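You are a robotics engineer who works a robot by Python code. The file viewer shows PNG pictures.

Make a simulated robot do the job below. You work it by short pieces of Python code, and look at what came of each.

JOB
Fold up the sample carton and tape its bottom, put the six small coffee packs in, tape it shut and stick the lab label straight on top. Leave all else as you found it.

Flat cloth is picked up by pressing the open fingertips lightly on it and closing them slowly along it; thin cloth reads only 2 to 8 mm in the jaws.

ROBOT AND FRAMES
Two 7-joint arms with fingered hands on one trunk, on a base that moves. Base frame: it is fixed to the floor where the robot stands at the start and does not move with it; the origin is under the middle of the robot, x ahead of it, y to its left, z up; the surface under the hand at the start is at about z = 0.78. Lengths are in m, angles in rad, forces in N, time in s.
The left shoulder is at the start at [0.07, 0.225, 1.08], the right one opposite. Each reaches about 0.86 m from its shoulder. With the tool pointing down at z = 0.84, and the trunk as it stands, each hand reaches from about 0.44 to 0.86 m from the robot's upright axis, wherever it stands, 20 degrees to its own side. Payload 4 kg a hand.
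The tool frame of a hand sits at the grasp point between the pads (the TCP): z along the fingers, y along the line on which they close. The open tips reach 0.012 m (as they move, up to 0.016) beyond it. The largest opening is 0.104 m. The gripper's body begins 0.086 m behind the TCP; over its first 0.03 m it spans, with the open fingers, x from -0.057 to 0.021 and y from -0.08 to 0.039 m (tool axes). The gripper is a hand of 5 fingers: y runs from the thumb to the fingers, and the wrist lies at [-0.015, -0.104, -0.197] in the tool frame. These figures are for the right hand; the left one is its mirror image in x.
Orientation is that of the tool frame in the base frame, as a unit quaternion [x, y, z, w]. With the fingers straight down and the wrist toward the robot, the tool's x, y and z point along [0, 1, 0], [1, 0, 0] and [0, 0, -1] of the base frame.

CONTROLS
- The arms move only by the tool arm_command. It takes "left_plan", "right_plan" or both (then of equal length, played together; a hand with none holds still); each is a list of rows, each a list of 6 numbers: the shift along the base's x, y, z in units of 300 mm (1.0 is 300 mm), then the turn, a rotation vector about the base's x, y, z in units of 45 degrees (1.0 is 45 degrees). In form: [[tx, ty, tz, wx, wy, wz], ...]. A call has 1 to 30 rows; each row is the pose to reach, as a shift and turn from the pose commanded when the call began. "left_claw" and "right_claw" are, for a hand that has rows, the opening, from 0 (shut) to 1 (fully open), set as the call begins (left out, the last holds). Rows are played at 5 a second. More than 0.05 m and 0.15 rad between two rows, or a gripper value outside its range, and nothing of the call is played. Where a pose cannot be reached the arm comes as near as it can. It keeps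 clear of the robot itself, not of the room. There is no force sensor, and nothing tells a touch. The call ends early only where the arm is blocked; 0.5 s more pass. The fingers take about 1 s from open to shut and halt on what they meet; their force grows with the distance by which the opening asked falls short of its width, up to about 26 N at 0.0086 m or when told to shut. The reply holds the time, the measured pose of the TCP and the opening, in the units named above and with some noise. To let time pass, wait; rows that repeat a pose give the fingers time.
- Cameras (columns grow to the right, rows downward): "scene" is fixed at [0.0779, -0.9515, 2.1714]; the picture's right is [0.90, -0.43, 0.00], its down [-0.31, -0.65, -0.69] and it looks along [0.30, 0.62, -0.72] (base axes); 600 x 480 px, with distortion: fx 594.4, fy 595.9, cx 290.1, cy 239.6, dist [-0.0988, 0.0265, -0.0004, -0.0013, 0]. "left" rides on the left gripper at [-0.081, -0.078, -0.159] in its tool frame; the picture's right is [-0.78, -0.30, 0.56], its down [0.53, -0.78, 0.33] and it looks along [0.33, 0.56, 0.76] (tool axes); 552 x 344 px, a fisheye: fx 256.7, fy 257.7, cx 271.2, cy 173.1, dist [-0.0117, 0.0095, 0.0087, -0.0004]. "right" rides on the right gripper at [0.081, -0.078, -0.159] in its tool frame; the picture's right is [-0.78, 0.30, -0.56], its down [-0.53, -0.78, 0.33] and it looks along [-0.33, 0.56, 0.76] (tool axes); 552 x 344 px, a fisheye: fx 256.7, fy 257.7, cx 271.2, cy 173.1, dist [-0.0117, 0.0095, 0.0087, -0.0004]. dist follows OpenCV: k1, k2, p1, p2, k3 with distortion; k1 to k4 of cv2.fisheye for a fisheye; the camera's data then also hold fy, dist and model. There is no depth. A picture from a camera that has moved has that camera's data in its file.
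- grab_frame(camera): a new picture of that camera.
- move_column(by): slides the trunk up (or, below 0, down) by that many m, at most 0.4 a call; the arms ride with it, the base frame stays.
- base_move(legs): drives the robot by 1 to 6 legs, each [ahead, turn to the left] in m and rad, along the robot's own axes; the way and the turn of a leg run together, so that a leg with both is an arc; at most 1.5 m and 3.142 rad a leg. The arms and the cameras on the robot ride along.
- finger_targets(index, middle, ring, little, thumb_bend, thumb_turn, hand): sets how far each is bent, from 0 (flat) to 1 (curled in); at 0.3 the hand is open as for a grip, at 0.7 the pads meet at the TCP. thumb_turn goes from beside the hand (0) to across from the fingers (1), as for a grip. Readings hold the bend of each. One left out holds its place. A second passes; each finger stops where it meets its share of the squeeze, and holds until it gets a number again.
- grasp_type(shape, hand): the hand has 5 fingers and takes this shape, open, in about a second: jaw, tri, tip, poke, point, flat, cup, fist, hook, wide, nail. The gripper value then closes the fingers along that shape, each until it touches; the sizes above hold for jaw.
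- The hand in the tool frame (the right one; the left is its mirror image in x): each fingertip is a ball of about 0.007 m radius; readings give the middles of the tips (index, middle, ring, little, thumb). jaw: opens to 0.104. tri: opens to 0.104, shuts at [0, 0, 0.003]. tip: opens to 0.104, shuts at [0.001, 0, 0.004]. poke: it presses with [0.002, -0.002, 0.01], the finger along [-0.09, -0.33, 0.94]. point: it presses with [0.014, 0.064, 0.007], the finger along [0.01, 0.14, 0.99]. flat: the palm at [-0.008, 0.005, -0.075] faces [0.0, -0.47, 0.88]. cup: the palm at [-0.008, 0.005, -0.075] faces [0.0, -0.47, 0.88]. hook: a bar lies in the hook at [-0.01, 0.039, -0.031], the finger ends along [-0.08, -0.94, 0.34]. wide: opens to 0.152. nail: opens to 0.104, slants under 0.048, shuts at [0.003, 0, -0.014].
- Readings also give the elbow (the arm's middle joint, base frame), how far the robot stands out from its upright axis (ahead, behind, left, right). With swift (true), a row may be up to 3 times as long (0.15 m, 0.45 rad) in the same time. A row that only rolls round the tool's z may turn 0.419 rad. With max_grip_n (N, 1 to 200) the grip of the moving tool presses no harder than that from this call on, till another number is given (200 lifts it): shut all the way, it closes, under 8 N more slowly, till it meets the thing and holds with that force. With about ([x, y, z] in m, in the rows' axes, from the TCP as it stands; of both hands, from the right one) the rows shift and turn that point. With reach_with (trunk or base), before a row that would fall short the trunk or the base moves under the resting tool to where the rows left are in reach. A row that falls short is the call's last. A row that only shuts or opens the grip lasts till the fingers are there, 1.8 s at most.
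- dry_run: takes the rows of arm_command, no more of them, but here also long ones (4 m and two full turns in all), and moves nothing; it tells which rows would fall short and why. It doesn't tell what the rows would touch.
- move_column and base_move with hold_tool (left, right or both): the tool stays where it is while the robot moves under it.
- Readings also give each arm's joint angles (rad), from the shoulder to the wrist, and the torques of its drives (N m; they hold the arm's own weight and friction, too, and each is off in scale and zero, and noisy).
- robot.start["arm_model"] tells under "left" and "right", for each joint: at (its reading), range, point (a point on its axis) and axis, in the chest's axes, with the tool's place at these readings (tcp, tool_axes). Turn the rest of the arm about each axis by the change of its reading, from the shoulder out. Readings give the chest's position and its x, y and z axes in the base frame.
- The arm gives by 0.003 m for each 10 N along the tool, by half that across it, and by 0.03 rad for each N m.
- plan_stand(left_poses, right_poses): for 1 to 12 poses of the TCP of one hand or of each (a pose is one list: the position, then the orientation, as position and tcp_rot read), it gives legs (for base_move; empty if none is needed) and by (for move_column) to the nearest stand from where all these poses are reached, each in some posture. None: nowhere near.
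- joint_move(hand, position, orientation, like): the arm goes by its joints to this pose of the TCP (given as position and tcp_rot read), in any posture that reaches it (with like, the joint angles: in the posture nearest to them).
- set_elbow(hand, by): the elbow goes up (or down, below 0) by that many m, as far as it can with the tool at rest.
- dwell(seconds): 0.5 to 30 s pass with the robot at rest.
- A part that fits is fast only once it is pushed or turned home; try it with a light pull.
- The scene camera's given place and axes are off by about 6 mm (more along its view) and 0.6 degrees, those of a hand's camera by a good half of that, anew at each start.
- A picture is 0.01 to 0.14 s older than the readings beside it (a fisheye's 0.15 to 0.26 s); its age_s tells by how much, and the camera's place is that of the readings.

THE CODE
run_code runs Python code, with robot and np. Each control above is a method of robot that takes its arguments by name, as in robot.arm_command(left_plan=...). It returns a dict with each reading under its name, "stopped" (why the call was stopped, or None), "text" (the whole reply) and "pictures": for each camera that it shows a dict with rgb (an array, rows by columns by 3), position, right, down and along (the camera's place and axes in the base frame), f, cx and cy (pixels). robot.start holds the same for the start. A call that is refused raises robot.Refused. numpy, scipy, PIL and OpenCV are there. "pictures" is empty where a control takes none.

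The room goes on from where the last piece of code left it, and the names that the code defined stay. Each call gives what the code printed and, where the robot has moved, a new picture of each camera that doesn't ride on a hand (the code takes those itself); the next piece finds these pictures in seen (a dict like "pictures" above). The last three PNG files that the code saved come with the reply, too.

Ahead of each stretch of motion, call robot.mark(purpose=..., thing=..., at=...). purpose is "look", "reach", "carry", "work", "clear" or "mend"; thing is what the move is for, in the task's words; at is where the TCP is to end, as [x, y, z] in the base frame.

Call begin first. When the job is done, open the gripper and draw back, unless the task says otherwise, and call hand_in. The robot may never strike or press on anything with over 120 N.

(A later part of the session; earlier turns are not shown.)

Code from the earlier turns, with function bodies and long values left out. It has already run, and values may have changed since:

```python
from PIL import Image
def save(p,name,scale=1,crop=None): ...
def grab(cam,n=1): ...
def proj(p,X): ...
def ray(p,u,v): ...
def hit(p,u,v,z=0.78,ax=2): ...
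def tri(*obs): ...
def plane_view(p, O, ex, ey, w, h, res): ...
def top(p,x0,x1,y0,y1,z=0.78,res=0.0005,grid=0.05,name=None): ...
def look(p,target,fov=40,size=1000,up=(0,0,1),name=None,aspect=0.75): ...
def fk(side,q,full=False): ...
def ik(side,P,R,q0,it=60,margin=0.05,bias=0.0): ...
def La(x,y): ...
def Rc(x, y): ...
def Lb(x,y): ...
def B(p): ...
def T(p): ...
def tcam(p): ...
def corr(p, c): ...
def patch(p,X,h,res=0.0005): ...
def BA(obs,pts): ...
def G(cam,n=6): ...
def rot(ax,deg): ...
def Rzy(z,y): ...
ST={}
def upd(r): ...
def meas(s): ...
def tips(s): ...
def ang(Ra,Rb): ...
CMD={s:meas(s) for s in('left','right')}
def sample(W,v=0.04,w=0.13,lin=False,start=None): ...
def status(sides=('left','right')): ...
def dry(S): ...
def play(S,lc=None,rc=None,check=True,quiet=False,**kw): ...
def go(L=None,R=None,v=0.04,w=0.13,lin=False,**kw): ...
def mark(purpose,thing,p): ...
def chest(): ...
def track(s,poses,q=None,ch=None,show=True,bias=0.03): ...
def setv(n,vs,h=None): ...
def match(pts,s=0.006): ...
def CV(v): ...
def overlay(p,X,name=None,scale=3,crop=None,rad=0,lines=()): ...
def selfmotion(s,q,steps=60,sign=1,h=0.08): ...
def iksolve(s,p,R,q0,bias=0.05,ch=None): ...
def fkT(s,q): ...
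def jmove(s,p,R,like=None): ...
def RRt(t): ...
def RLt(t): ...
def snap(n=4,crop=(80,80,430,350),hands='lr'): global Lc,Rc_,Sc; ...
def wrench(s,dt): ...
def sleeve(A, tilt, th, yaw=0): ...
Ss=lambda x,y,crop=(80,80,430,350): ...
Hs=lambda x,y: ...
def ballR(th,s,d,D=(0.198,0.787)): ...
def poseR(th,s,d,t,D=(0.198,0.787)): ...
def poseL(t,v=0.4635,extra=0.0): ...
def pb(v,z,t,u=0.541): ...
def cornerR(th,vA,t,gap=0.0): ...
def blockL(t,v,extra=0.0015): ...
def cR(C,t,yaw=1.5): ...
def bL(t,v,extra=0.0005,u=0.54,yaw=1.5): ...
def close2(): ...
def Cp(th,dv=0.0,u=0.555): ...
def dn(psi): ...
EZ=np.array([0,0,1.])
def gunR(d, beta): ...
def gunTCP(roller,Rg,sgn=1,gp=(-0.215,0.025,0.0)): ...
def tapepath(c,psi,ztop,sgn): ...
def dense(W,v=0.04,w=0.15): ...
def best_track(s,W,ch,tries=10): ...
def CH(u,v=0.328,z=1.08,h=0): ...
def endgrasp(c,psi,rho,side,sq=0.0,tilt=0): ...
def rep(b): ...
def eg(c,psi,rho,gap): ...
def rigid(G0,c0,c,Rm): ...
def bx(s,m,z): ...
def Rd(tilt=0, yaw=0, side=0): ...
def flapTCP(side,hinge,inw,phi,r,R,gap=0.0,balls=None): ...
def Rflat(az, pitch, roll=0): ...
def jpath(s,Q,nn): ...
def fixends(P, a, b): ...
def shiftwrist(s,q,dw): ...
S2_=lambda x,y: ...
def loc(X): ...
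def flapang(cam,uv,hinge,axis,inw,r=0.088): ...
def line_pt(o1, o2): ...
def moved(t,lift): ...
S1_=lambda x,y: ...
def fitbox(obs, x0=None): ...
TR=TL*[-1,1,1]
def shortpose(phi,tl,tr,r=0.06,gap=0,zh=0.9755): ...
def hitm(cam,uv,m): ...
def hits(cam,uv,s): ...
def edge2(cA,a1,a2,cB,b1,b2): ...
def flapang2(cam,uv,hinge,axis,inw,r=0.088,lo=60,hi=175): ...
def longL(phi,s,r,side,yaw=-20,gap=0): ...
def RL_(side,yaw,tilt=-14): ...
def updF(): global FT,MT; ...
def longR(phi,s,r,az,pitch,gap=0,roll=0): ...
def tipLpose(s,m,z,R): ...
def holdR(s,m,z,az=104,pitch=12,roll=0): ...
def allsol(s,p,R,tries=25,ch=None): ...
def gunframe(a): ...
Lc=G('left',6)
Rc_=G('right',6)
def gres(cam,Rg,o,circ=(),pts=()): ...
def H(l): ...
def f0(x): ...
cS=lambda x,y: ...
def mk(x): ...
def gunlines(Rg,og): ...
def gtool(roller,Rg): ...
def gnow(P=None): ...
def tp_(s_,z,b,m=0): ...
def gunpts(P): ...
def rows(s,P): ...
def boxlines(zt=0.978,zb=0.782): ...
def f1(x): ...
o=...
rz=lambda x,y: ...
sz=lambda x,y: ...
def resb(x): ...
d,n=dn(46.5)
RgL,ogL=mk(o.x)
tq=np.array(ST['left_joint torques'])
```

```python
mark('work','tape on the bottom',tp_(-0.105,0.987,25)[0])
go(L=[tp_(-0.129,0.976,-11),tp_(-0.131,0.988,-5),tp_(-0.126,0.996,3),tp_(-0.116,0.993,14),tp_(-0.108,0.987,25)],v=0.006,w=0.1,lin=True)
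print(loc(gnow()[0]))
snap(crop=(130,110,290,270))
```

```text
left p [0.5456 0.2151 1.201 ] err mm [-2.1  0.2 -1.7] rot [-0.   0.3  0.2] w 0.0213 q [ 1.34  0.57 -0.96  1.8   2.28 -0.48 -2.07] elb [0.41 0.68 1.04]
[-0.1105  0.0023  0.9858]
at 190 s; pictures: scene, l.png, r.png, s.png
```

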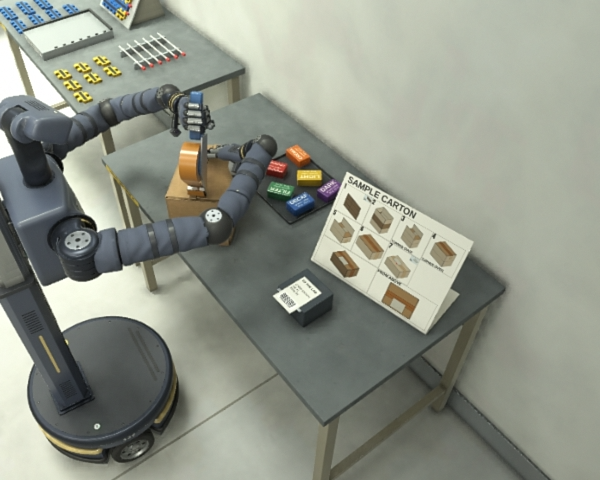

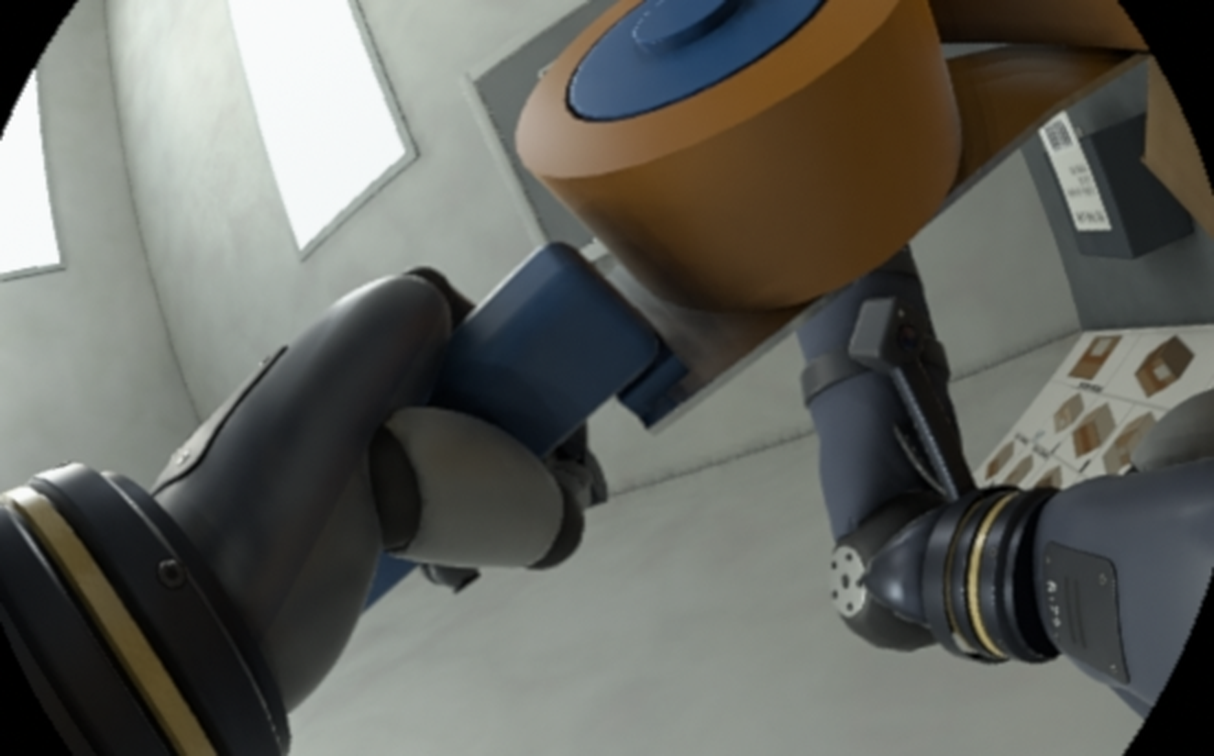

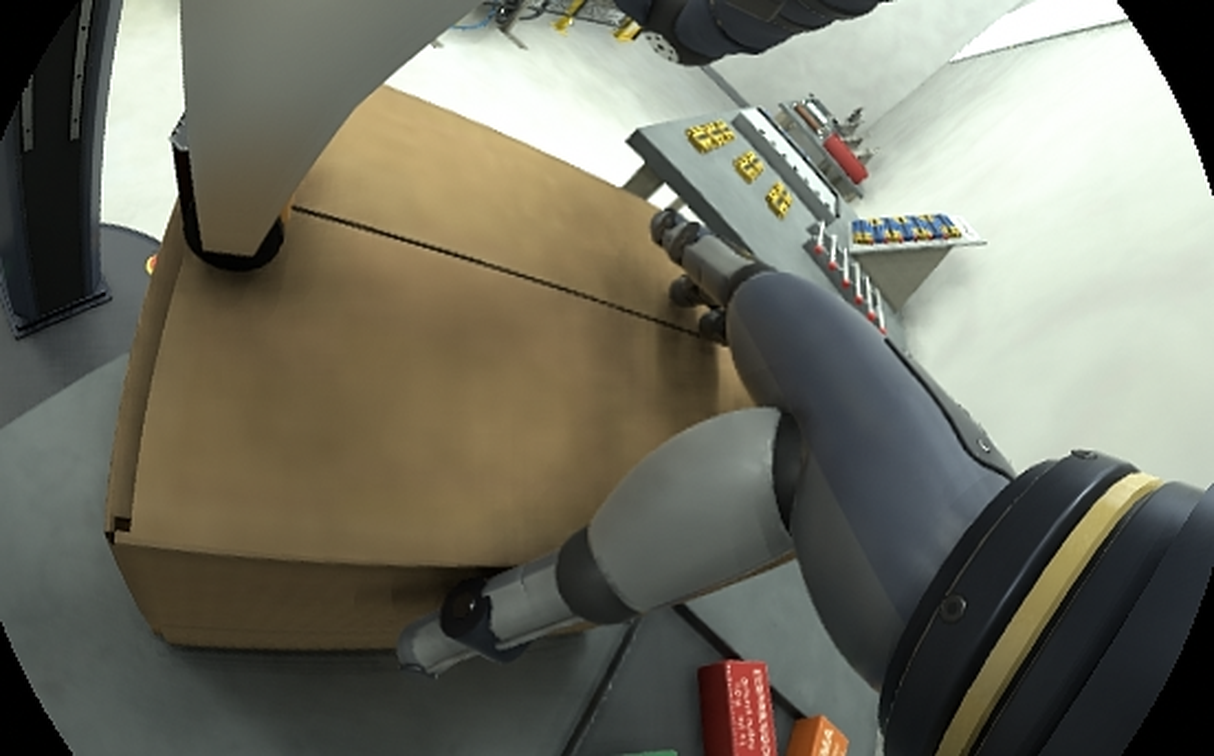

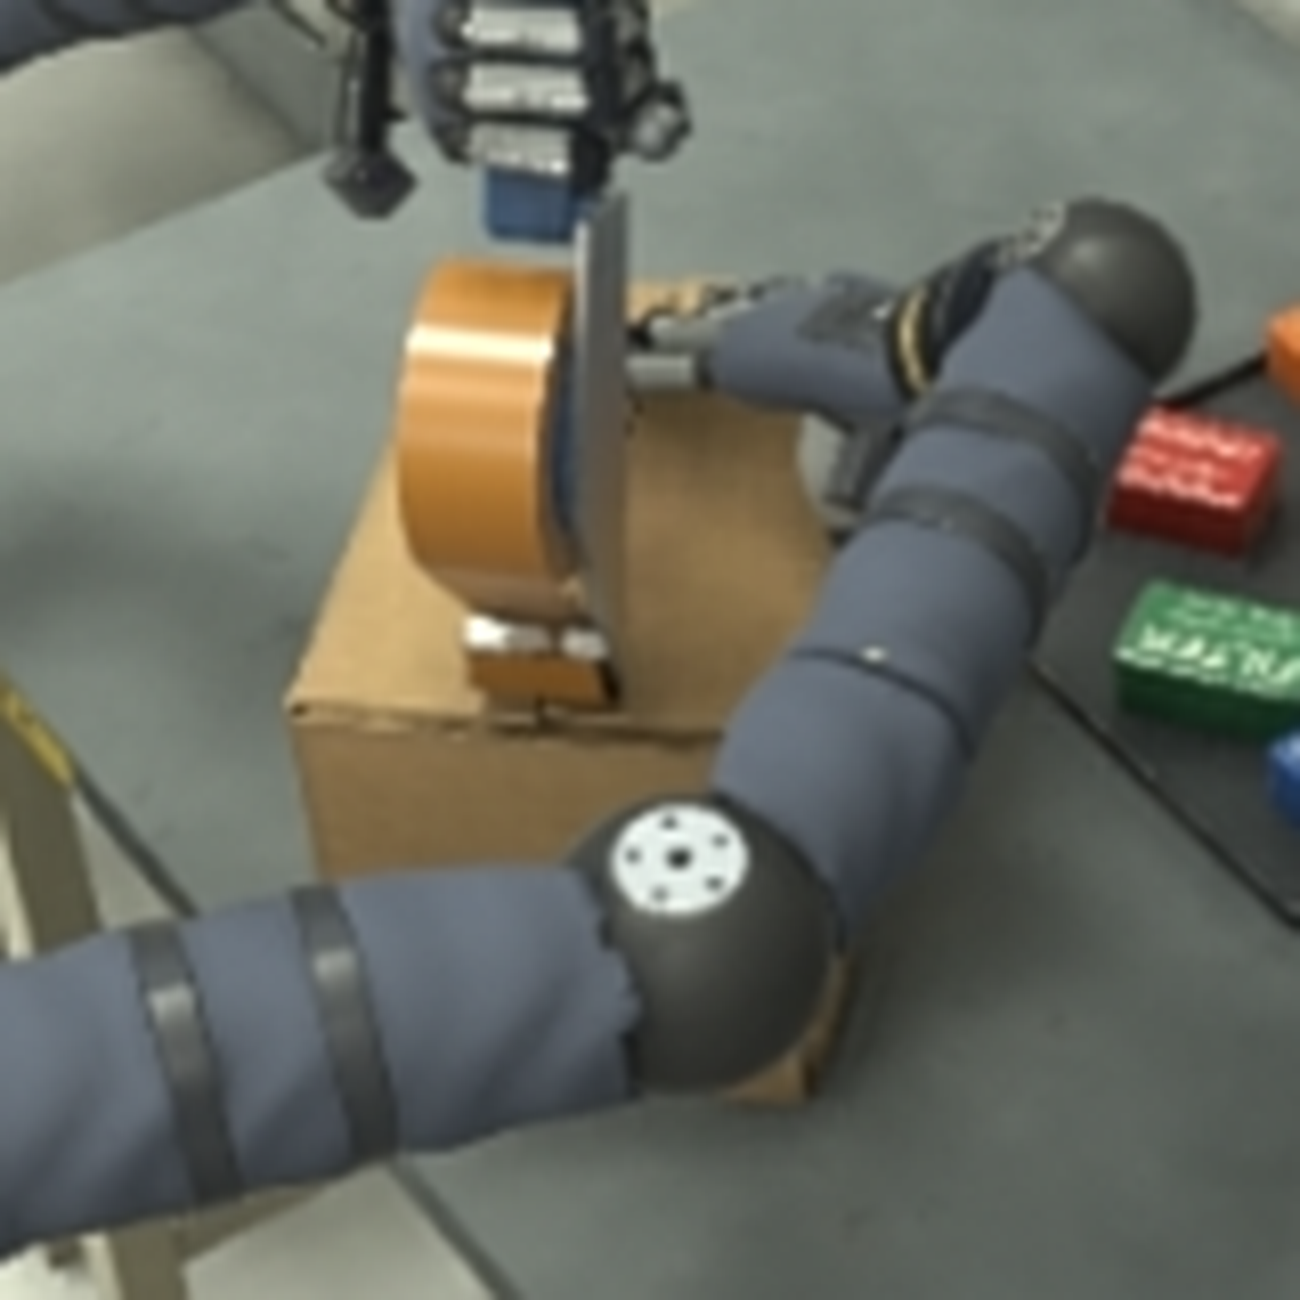

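```python
mark('work','tape on the bottom',tp_(-0.112,0.976,32)[0])
ims=[]
tq=np.array(ST['left_joint torques'])
for z,b in [(0.982,29),(0.977,32)]:
    go(L=[tp_(-0.111,z,b)],v=0.005)
    print(loc(gnow()[0]),wrench('left',np.array(ST['left_joint torques'])-tq)@np.array([d,n,EZ]).T)
    Rc_=G('right',3);Sc=G('scene',3)
    a=np.array(Image.fromarray(Rc_['rgb']).crop((40,30,200,190)).resize((560,560),Image.BICUBIC));b_=np.array(Image.fromarray(Sc['rgb']).crop((160,165,230,235)).resize((560,560),Image.BICUBIC))
    ims.append(np.hstack([a,b_]))
Image.fromarray(np.vstack(ims)).save('o.png')
```

```text
left p [0.5543 0.2236 1.1944] err mm [-1.6  0.   0.4] rot [0.1 0.5 0.2] w 0.0217 q [ 1.27  0.56 -0.9   1.79  2.32 -0.48 -2.1 ] elb [0.4  0.68 1.01]
[-0.1134  0.0024  0.9832] [-0.0636  2.5963 -4.4626]
left p [0.5617 0.2316 1.1885] err mm [-1.8  0.   3. ] rot [-0.   1.1  0. ] w 0.0217 q [ 1.2   0.56 -0.85  1.78  2.35 -0.49 -2.12] elb [0.4  0.68 1.  ]
[-0.1151  0.0041  0.982 ] [-1.7013  0.7395 -7.8502]
at 192 s; pictures: scene, o.png
```

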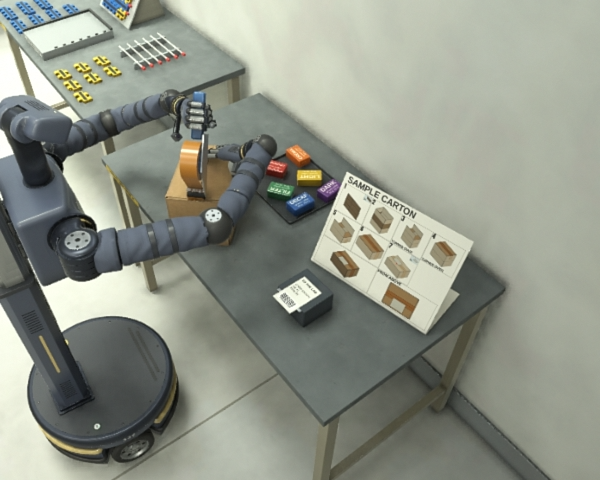

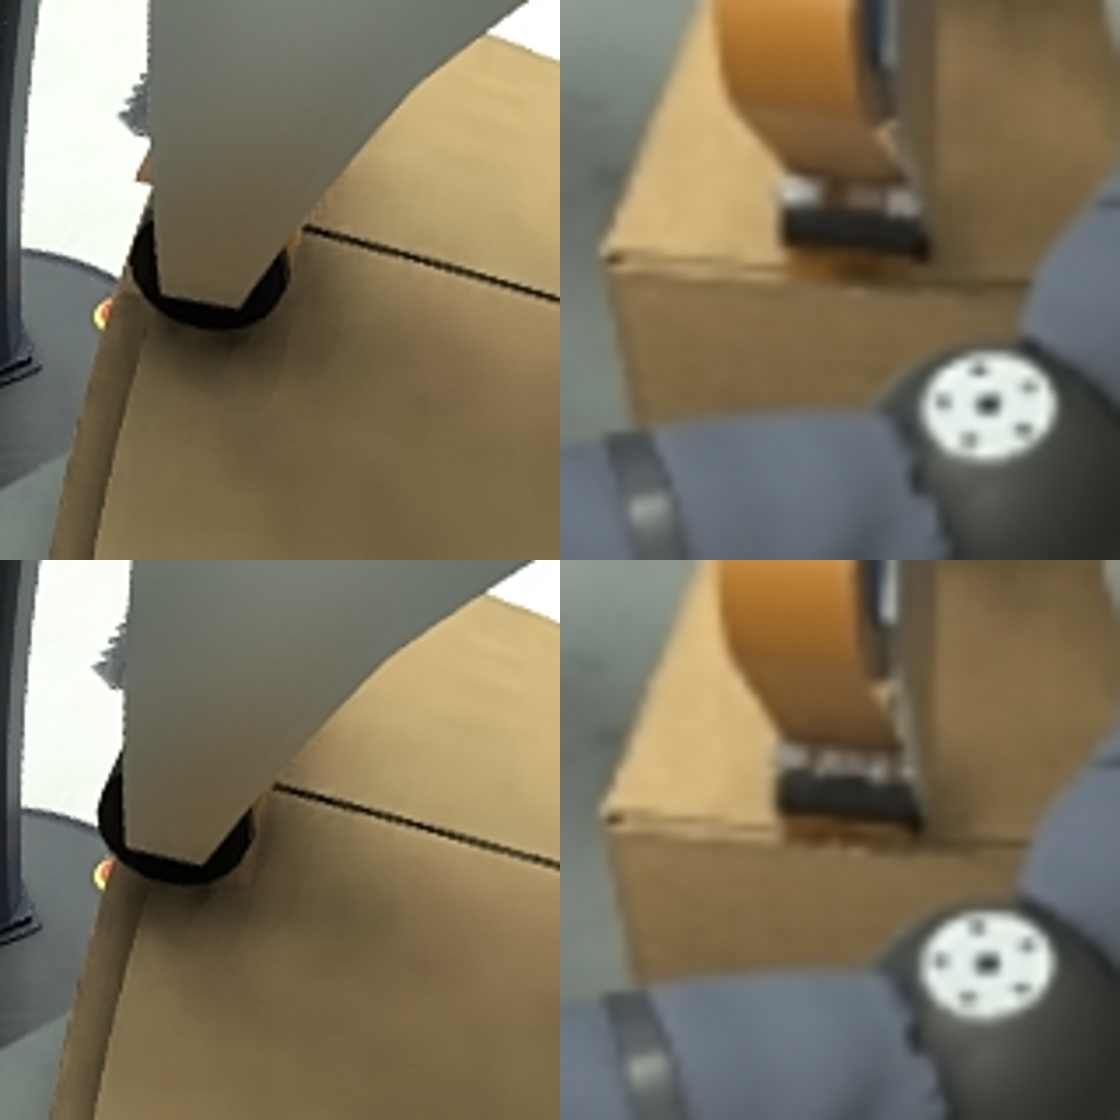

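```python
c0,C0=chest();print(c0,C0[:,0])
def shoulder(s,ch=None):
    c,C=ch or chest();return c+C@np.array([0.0698,0.2248 if s=='left' else -0.2248,0])
for fw in (0,0.05,0.08):
    ch=(c0+fw*C0[:,0],C0)
    print(fw,[round(float(np.linalg.norm(P[0]+P[1]@[0.015,-0.104,-0.197]-shoulder('left',ch))),3) for P in [tp_(0.133,0.925,b) for b in (45,55,65)]+[tp_(-0.125,0.93,-30)]])
print(loc(CMD['right'][0]),loc(tips('right')),ST['right_bend'])
Rh=Rflat(107,3);ph=bx(0.0,-0.064,0.99)
print(loc(ph+TR@Rh.T))
print(robot.dry_run(right_plan=rows('right',[(CMD['right'][0]+[0,0,0.06]-0.02*n,CMD['right'][1]),(ph,Rh)]))['text'][:100])
```

```text
[0.0218 0.3287 1.0897] [ 0.9961 -0.089   0.0002]
0 [0.623, 0.641, 0.657, 0.391]
0.05 [0.575, 0.594, 0.61, 0.361]
0.08 [0.546, 0.566, 0.583, 0.345]
[ 0.0129 -0.0539  0.9515] [[ 0.0405  0.0306  0.9997]
 [ 0.0644  0.0181  0.9802]
 [ 0.0753  0.001   0.979 ]
 [ 0.0897 -0.0216  1.0003]
 [-0.0482 -0.1049  0.943 ]] [0.0, 0.1, 0.13, 0.05, 0.22, 0.79]
[[-0.0064 -0.0625  0.9865]
 [ 0.0103 -0.0677  0.9875]
 [ 0.025  -0.0743  0.992 ]
 [ 0.037  -0.0843  1.0036]
 [ 0.0049 -0.058   0.9983]]
every row is in reach
right fingertips at the last pose, as now bent (base frame): [[0.473, 0.435, 1
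at 192 s; pictures: scene
```

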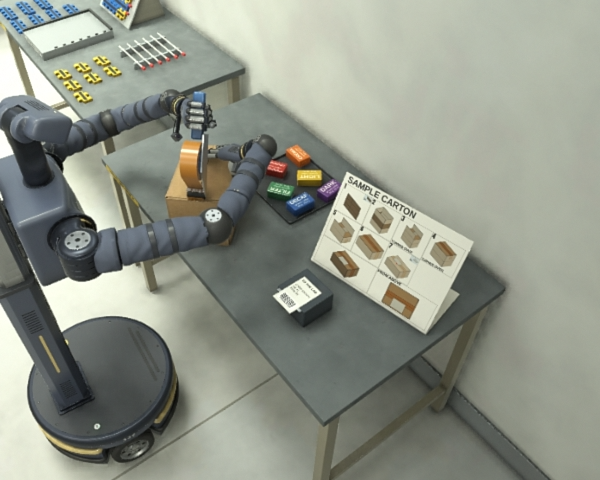

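```python
pR,RRc=CMD['right']
mark('reach','carton',ph)
go(R=[(pR+0.02*EZ-0.006*n,RRc),(pR+0.062*EZ-0.015*n,Rflat(108,10))],v=[0.012,0.025])
go(R=[(ph+0.016*EZ,Rh),(ph+0.016*EZ,Rh)],v=0.004,w=0.03,rc=0,lin=True)
r=upd(robot.base_move(legs=[[0.06,0]],hold_tool='both'));print(r['stopped']);print(r['text'][:600])
status();print(chest()[0],loc(gnow()[0]),loc(tips('right')),ST['right_bend'])
snap(crop=(130,110,290,270))
```

```text
right p [0.6035 0.2696 1.014 ] err mm [3.8 0.2 0.5] rot [-0.  0. -0.] w 0.1579 q [ 1.61  0.27 -1.34  0.84  2.38 -1.56 -1.31] elb [0.38 0.   1.11]
right p [0.589  0.2635 1.0047] err mm [ 1.8  0.1 -1.3] rot [ 0.  -0.1  0.2] w 0.0678 q [ 1.55  0.36 -1.33  0.96  2.48 -1.49 -1.32] elb [ 0.38 -0.03  1.08]
None
time: 197.4
left_position: [0.5028, 0.3375, 1.187]
left_tcp_rot: [0.685, -0.125, 0.608, 0.381]
left_grip_width: 0.0214
left_shape: fingers
left_bend: [0.92, 0.94, 0.93, 0.89, 0.82, 0.94]
left_fingertips: [[-0.0051, -0.0077, -0.0447], [0.0097, -0.0198, -0.0466], [0.0244, -0.0232, -0.0485], [0.0344, -0.0199, -0.0445], [-0.0034, 0.0141, -0.0164]]
left_joint angles: [1.23, 0.679, -0.937, 2.021, 2.286, -0.314, -1.986]
left_joint torques: [12.5, 0.53, 5.82, 1.18, -0.22, 0.58, -0.22]
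left_elbow: [0.2915, 0.7833, 1.0132]
right_position: [0.5243, 0.3749, 1.0072]
right_tcp_rot: [-0.242, 0.946, 0.211, -0
left p [0.56   0.2305 1.187 ] err mm [-3.5 -1.1  1.5] rot [-0.   1.2  0.2] w 0.0214 q [ 1.23  0.68 -0.94  2.02  2.29 -0.31 -1.99] elb [0.44 0.71 1.01]
right p [0.5885 0.2628 1.0072] err mm [ 1.4 -0.5  1.2] rot [0.  0.  0.2] w 0.0 q [ 1.52  0.53 -1.32  1.34  2.47 -1.32 -1.19] elb [ 0.41 -0.08  1.08]
[0.0799 0.323  1.0894] [-0.1173  0.0046  0.9805] [[-0.0025 -0.0568  1.0048]
 [ 0.0129 -0.0672  1.0049]
 [ 0.0263 -0.0756  1.0075]
 [ 0.0382 -0.0861  1.0209]
 [-0.0012 -0.0693  1.0009]] [0.68, 0.71, 0.71, 0.71, 0.7, 1.0]
at 198 s; pictures: scene, l.png, r.png, s.png
```

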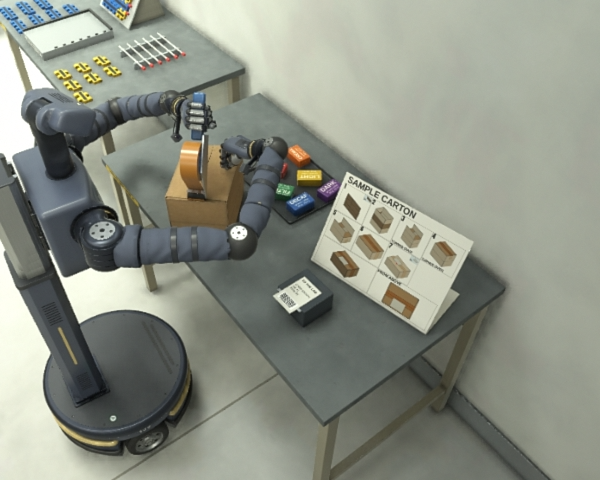

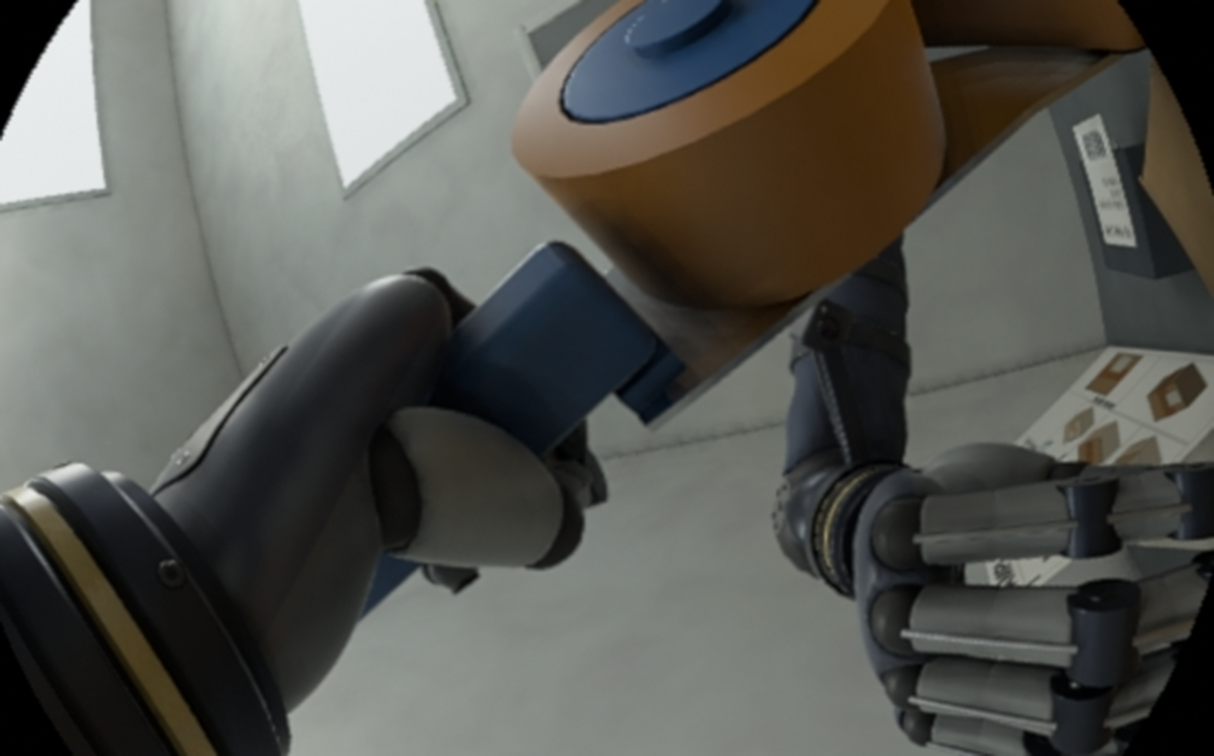

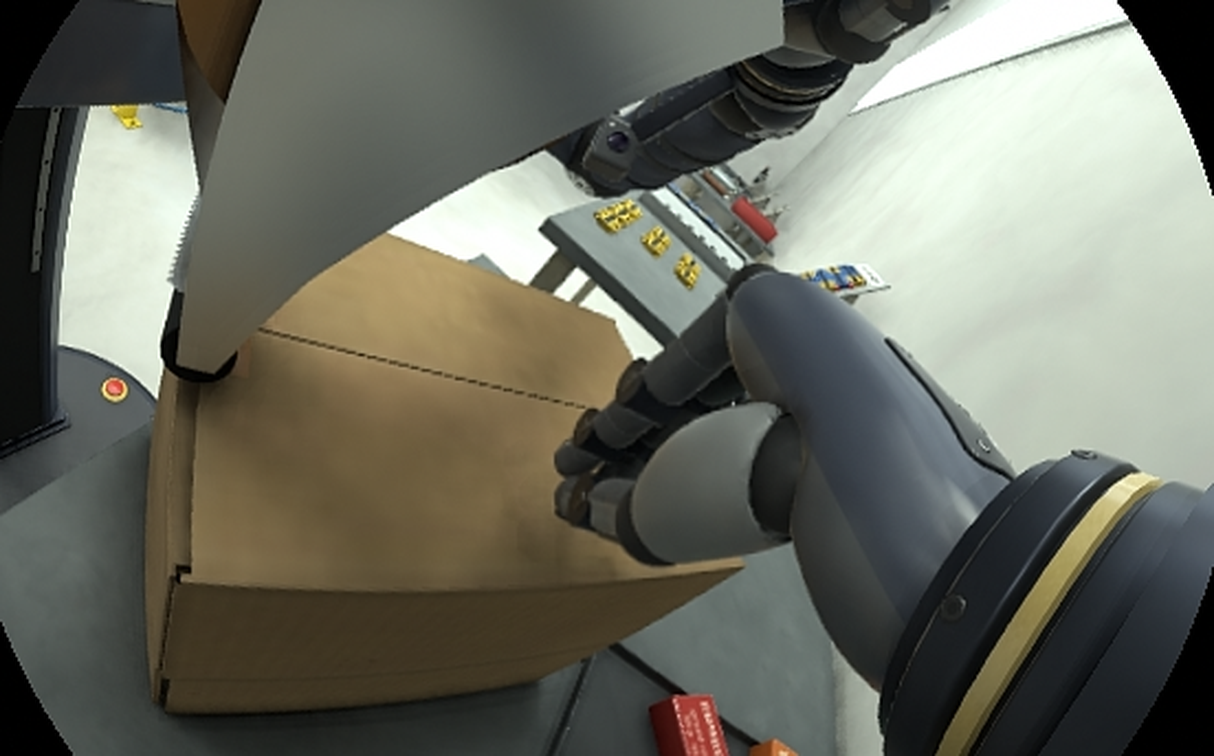

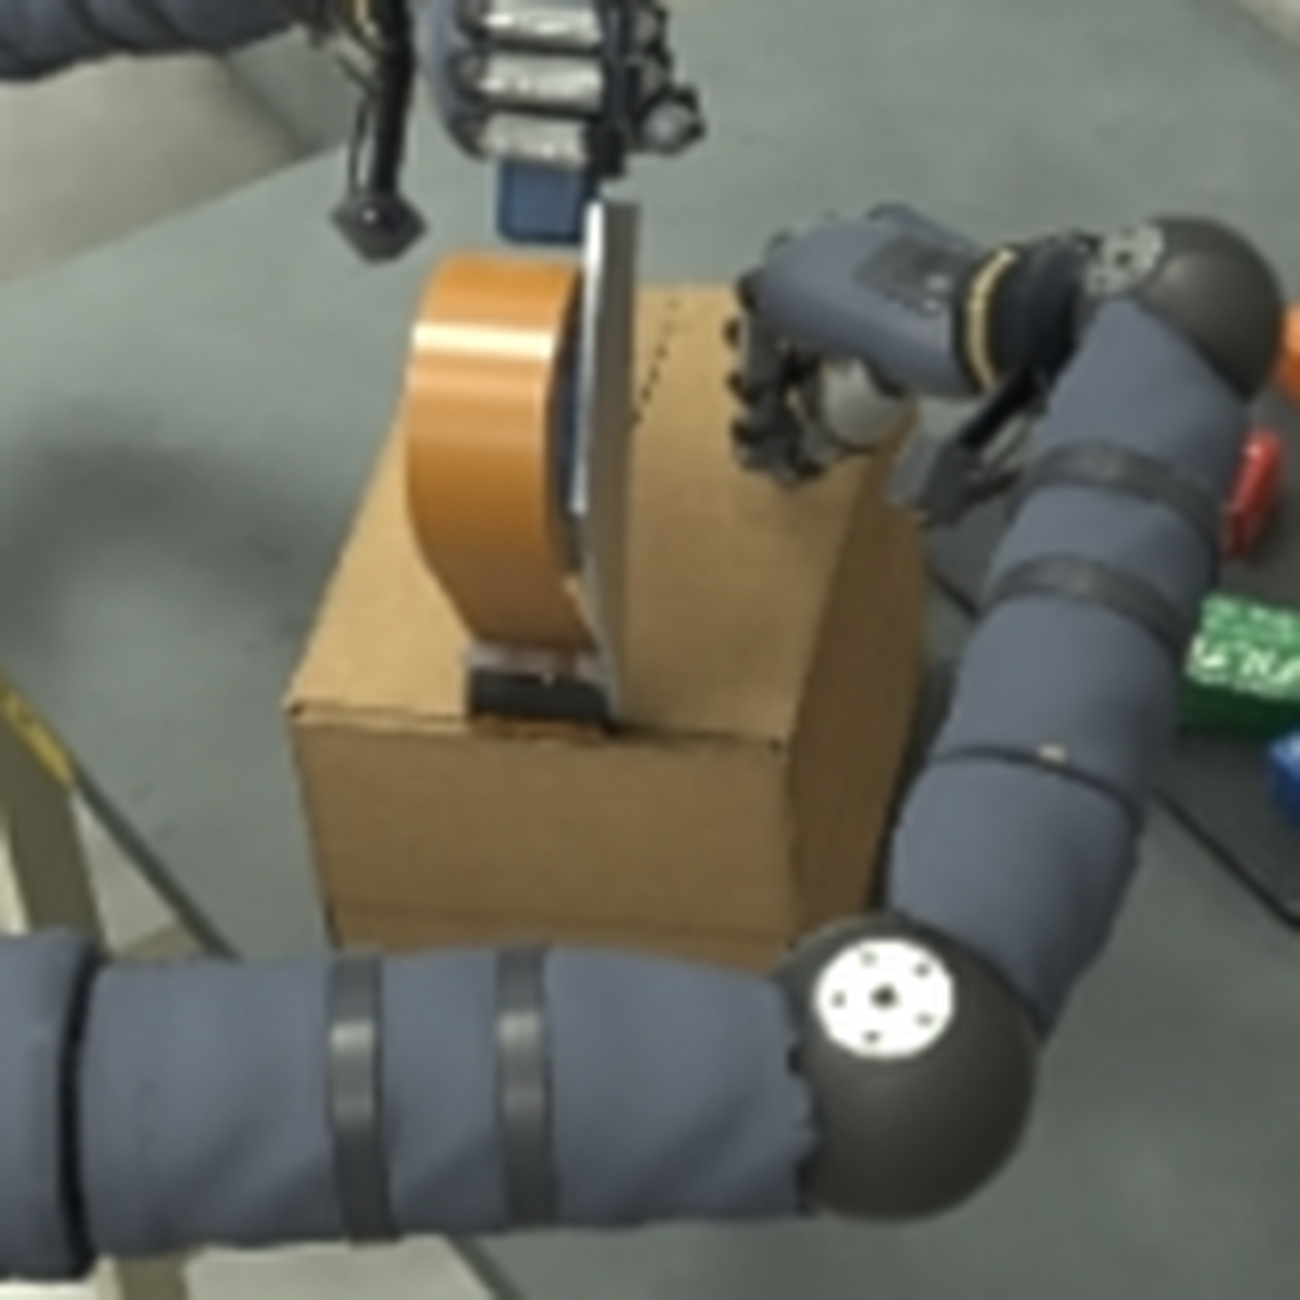

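```python
pR,RRc=CMD['right'];tqr=np.array(ST['right_joint torques'])
mark('work','tape on the bottom',tp_(-0.03,0.979,30)[0])
go(R=[(pR-0.015*EZ,RRc),(pR-0.029*EZ,RRc)],v=[0.012,0.006])
print(loc(tips('right')),wrench('right',np.array(ST['right_joint torques'])-tqr))
go(L=[tp_(-0.095,0.9795,30,-0.002),tp_(-0.03,0.980,28,-0.002)],v=0.01)
print(loc(gnow()[0]),wrench('left',np.array(ST['left_joint torques'])-tq)@np.array([d,n,EZ]).T)
snap(crop=(130,110,290,270))
```

```text
right p [0.5859 0.262  0.9843] err mm [-1.3 -1.3  7.3] rot [ 0.4 -0.3  0.1] w 0.0 q [ 1.46  0.54 -1.31  1.35  2.44 -1.31 -1.22] elb [ 0.41 -0.09  1.06]
[[-0.0037 -0.0555  0.9818]
 [ 0.0086 -0.0661  0.9829]
 [ 0.0239 -0.0743  0.9848]
 [ 0.0357 -0.0848  0.9983]
 [-0.0005 -0.0631  0.9845]] [ -0.4163   0.4721 -12.2257]
left p [0.6087 0.2774 1.1933] err mm [-1.9 -0.8  0.3] rot [-0.1  1.1  0. ] w 0.0214 q [ 1.18  0.69 -0.78  1.85  2.38 -0.59 -2.12] elb [0.44 0.72 1.  ]
[-0.035   0.0013  0.982 ] [ 1.1378  1.5415 -2.7996]
at 201 s; pictures: scene, l.png, r.png, s.png
```

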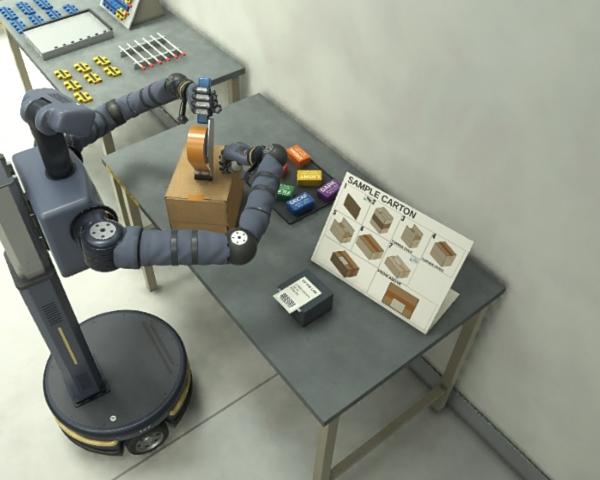

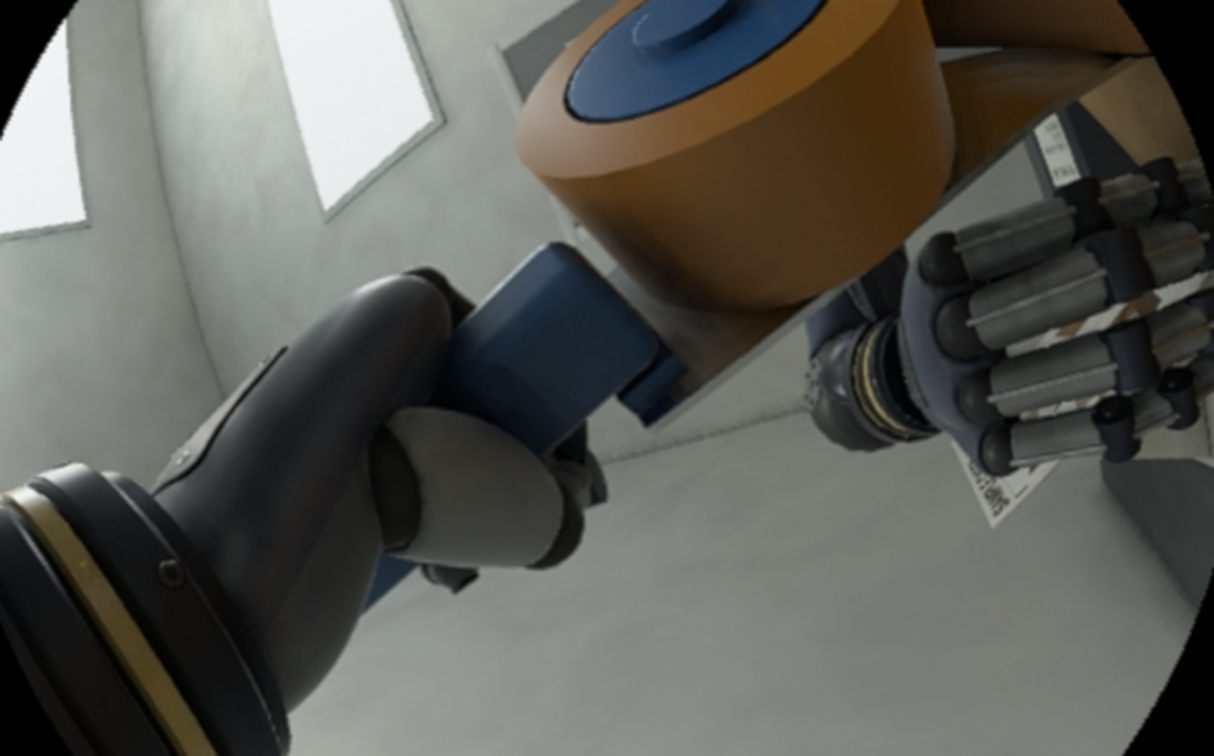

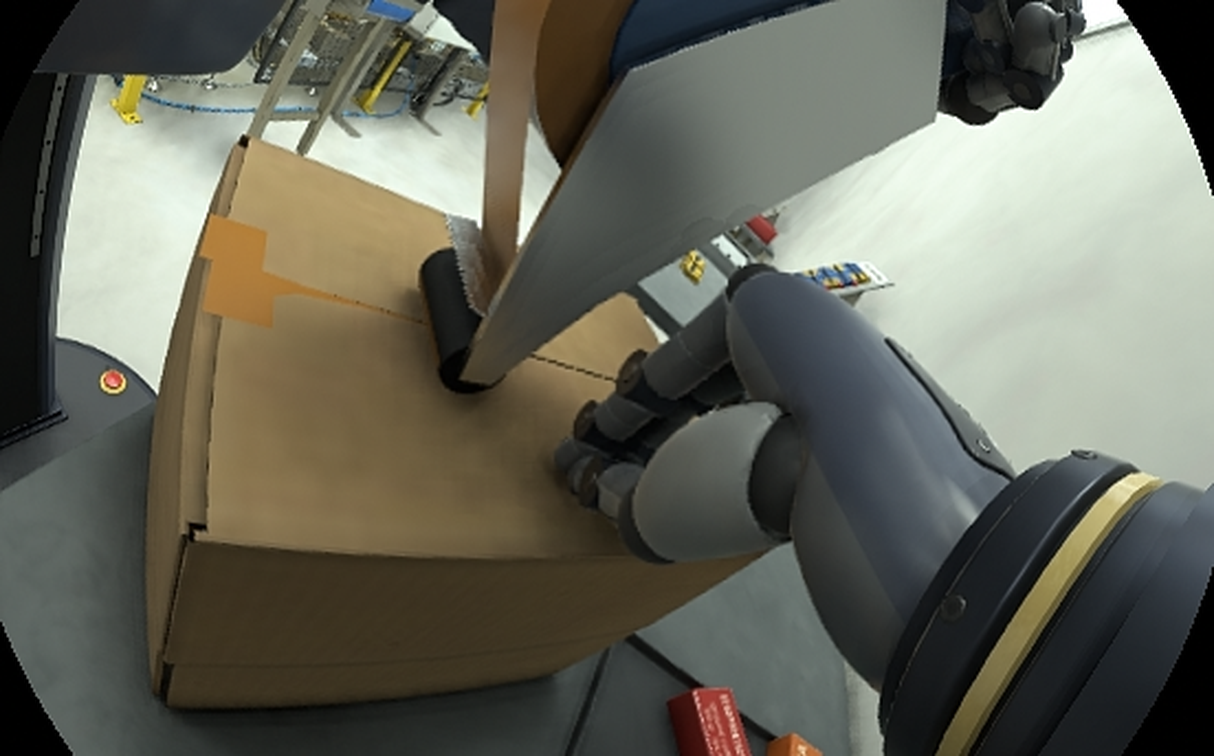

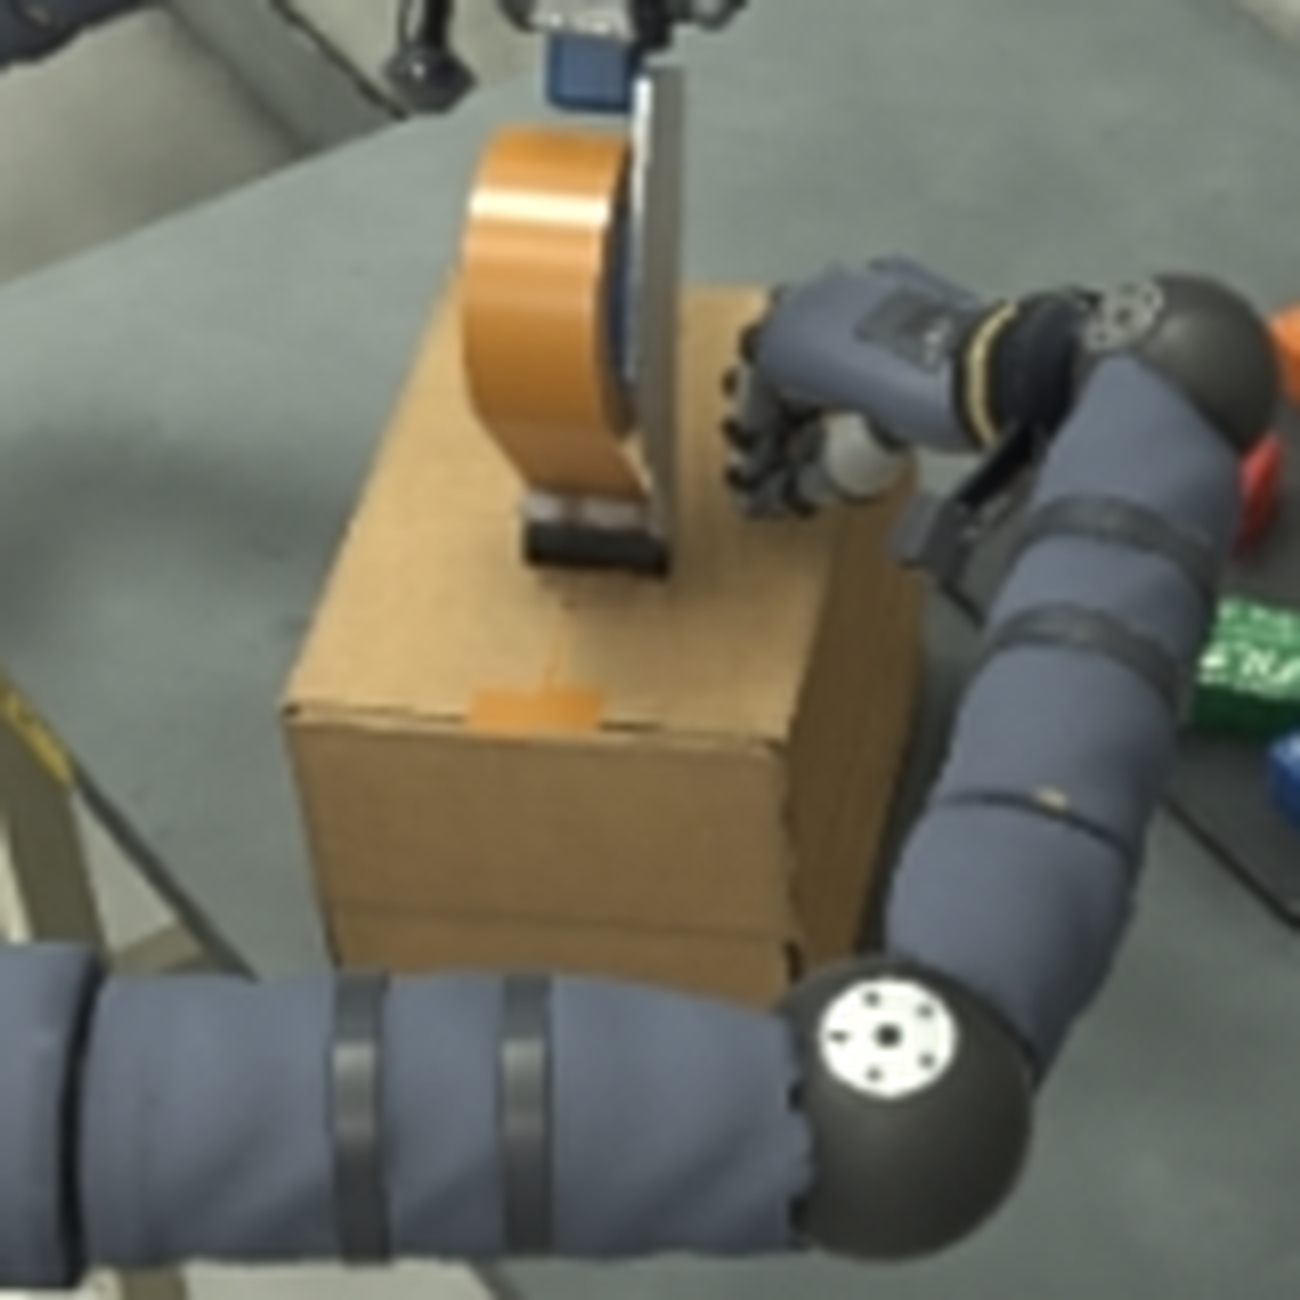

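```python
mark('work','tape on the bottom',tp_(0.0,0.974,28)[0])
go(L=[tp_(-0.027,0.974,28,-0.002)],v=0.004)
print(loc(gnow()[0]),wrench('left',np.array(ST['left_joint torques'])-tq)@np.array([d,n,EZ]).T)
Rc_=G('right',3);save(Rc_,'l.png',4,(60,40,330,260))
go(L=[tp_(0.003,0.974,28,-0.002)],v=0.008)
print(loc(gnow()[0]),wrench('left',np.array(ST['left_joint torques'])-tq)@np.array([d,n,EZ]).T)
Rc_=G('right',3);save(Rc_,'r.png',4,(60,40,330,260));Sc=G('scene',3);save(Sc,'s.png',9,(150,130,270,250))
```

```text
left p [0.6086 0.2808 1.1904] err mm [-4.   0.4  3.4] rot [-0.2  1.6  0.1] w 0.0212 q [ 1.17  0.7  -0.77  1.84  2.39 -0.6  -2.13] elb [0.44 0.72 1.  ]
[-0.0343  0.0049  0.98  ] [  0.7929   6.2358 -10.8528]
left p [0.6309 0.3008 1.1897] err mm [-2.4 -1.3  2.7] rot [-0.4  1.9  0.2] w 0.0212 q [ 1.14  0.69 -0.71  1.77  2.42 -0.69 -2.17] elb [0.43 0.72 0.99]
[-0.0058  0.0028  0.9798] [ 1.3916  3.3805 -7.2836]
at 203 s; pictures: scene, l.png, r.png, s.png
```

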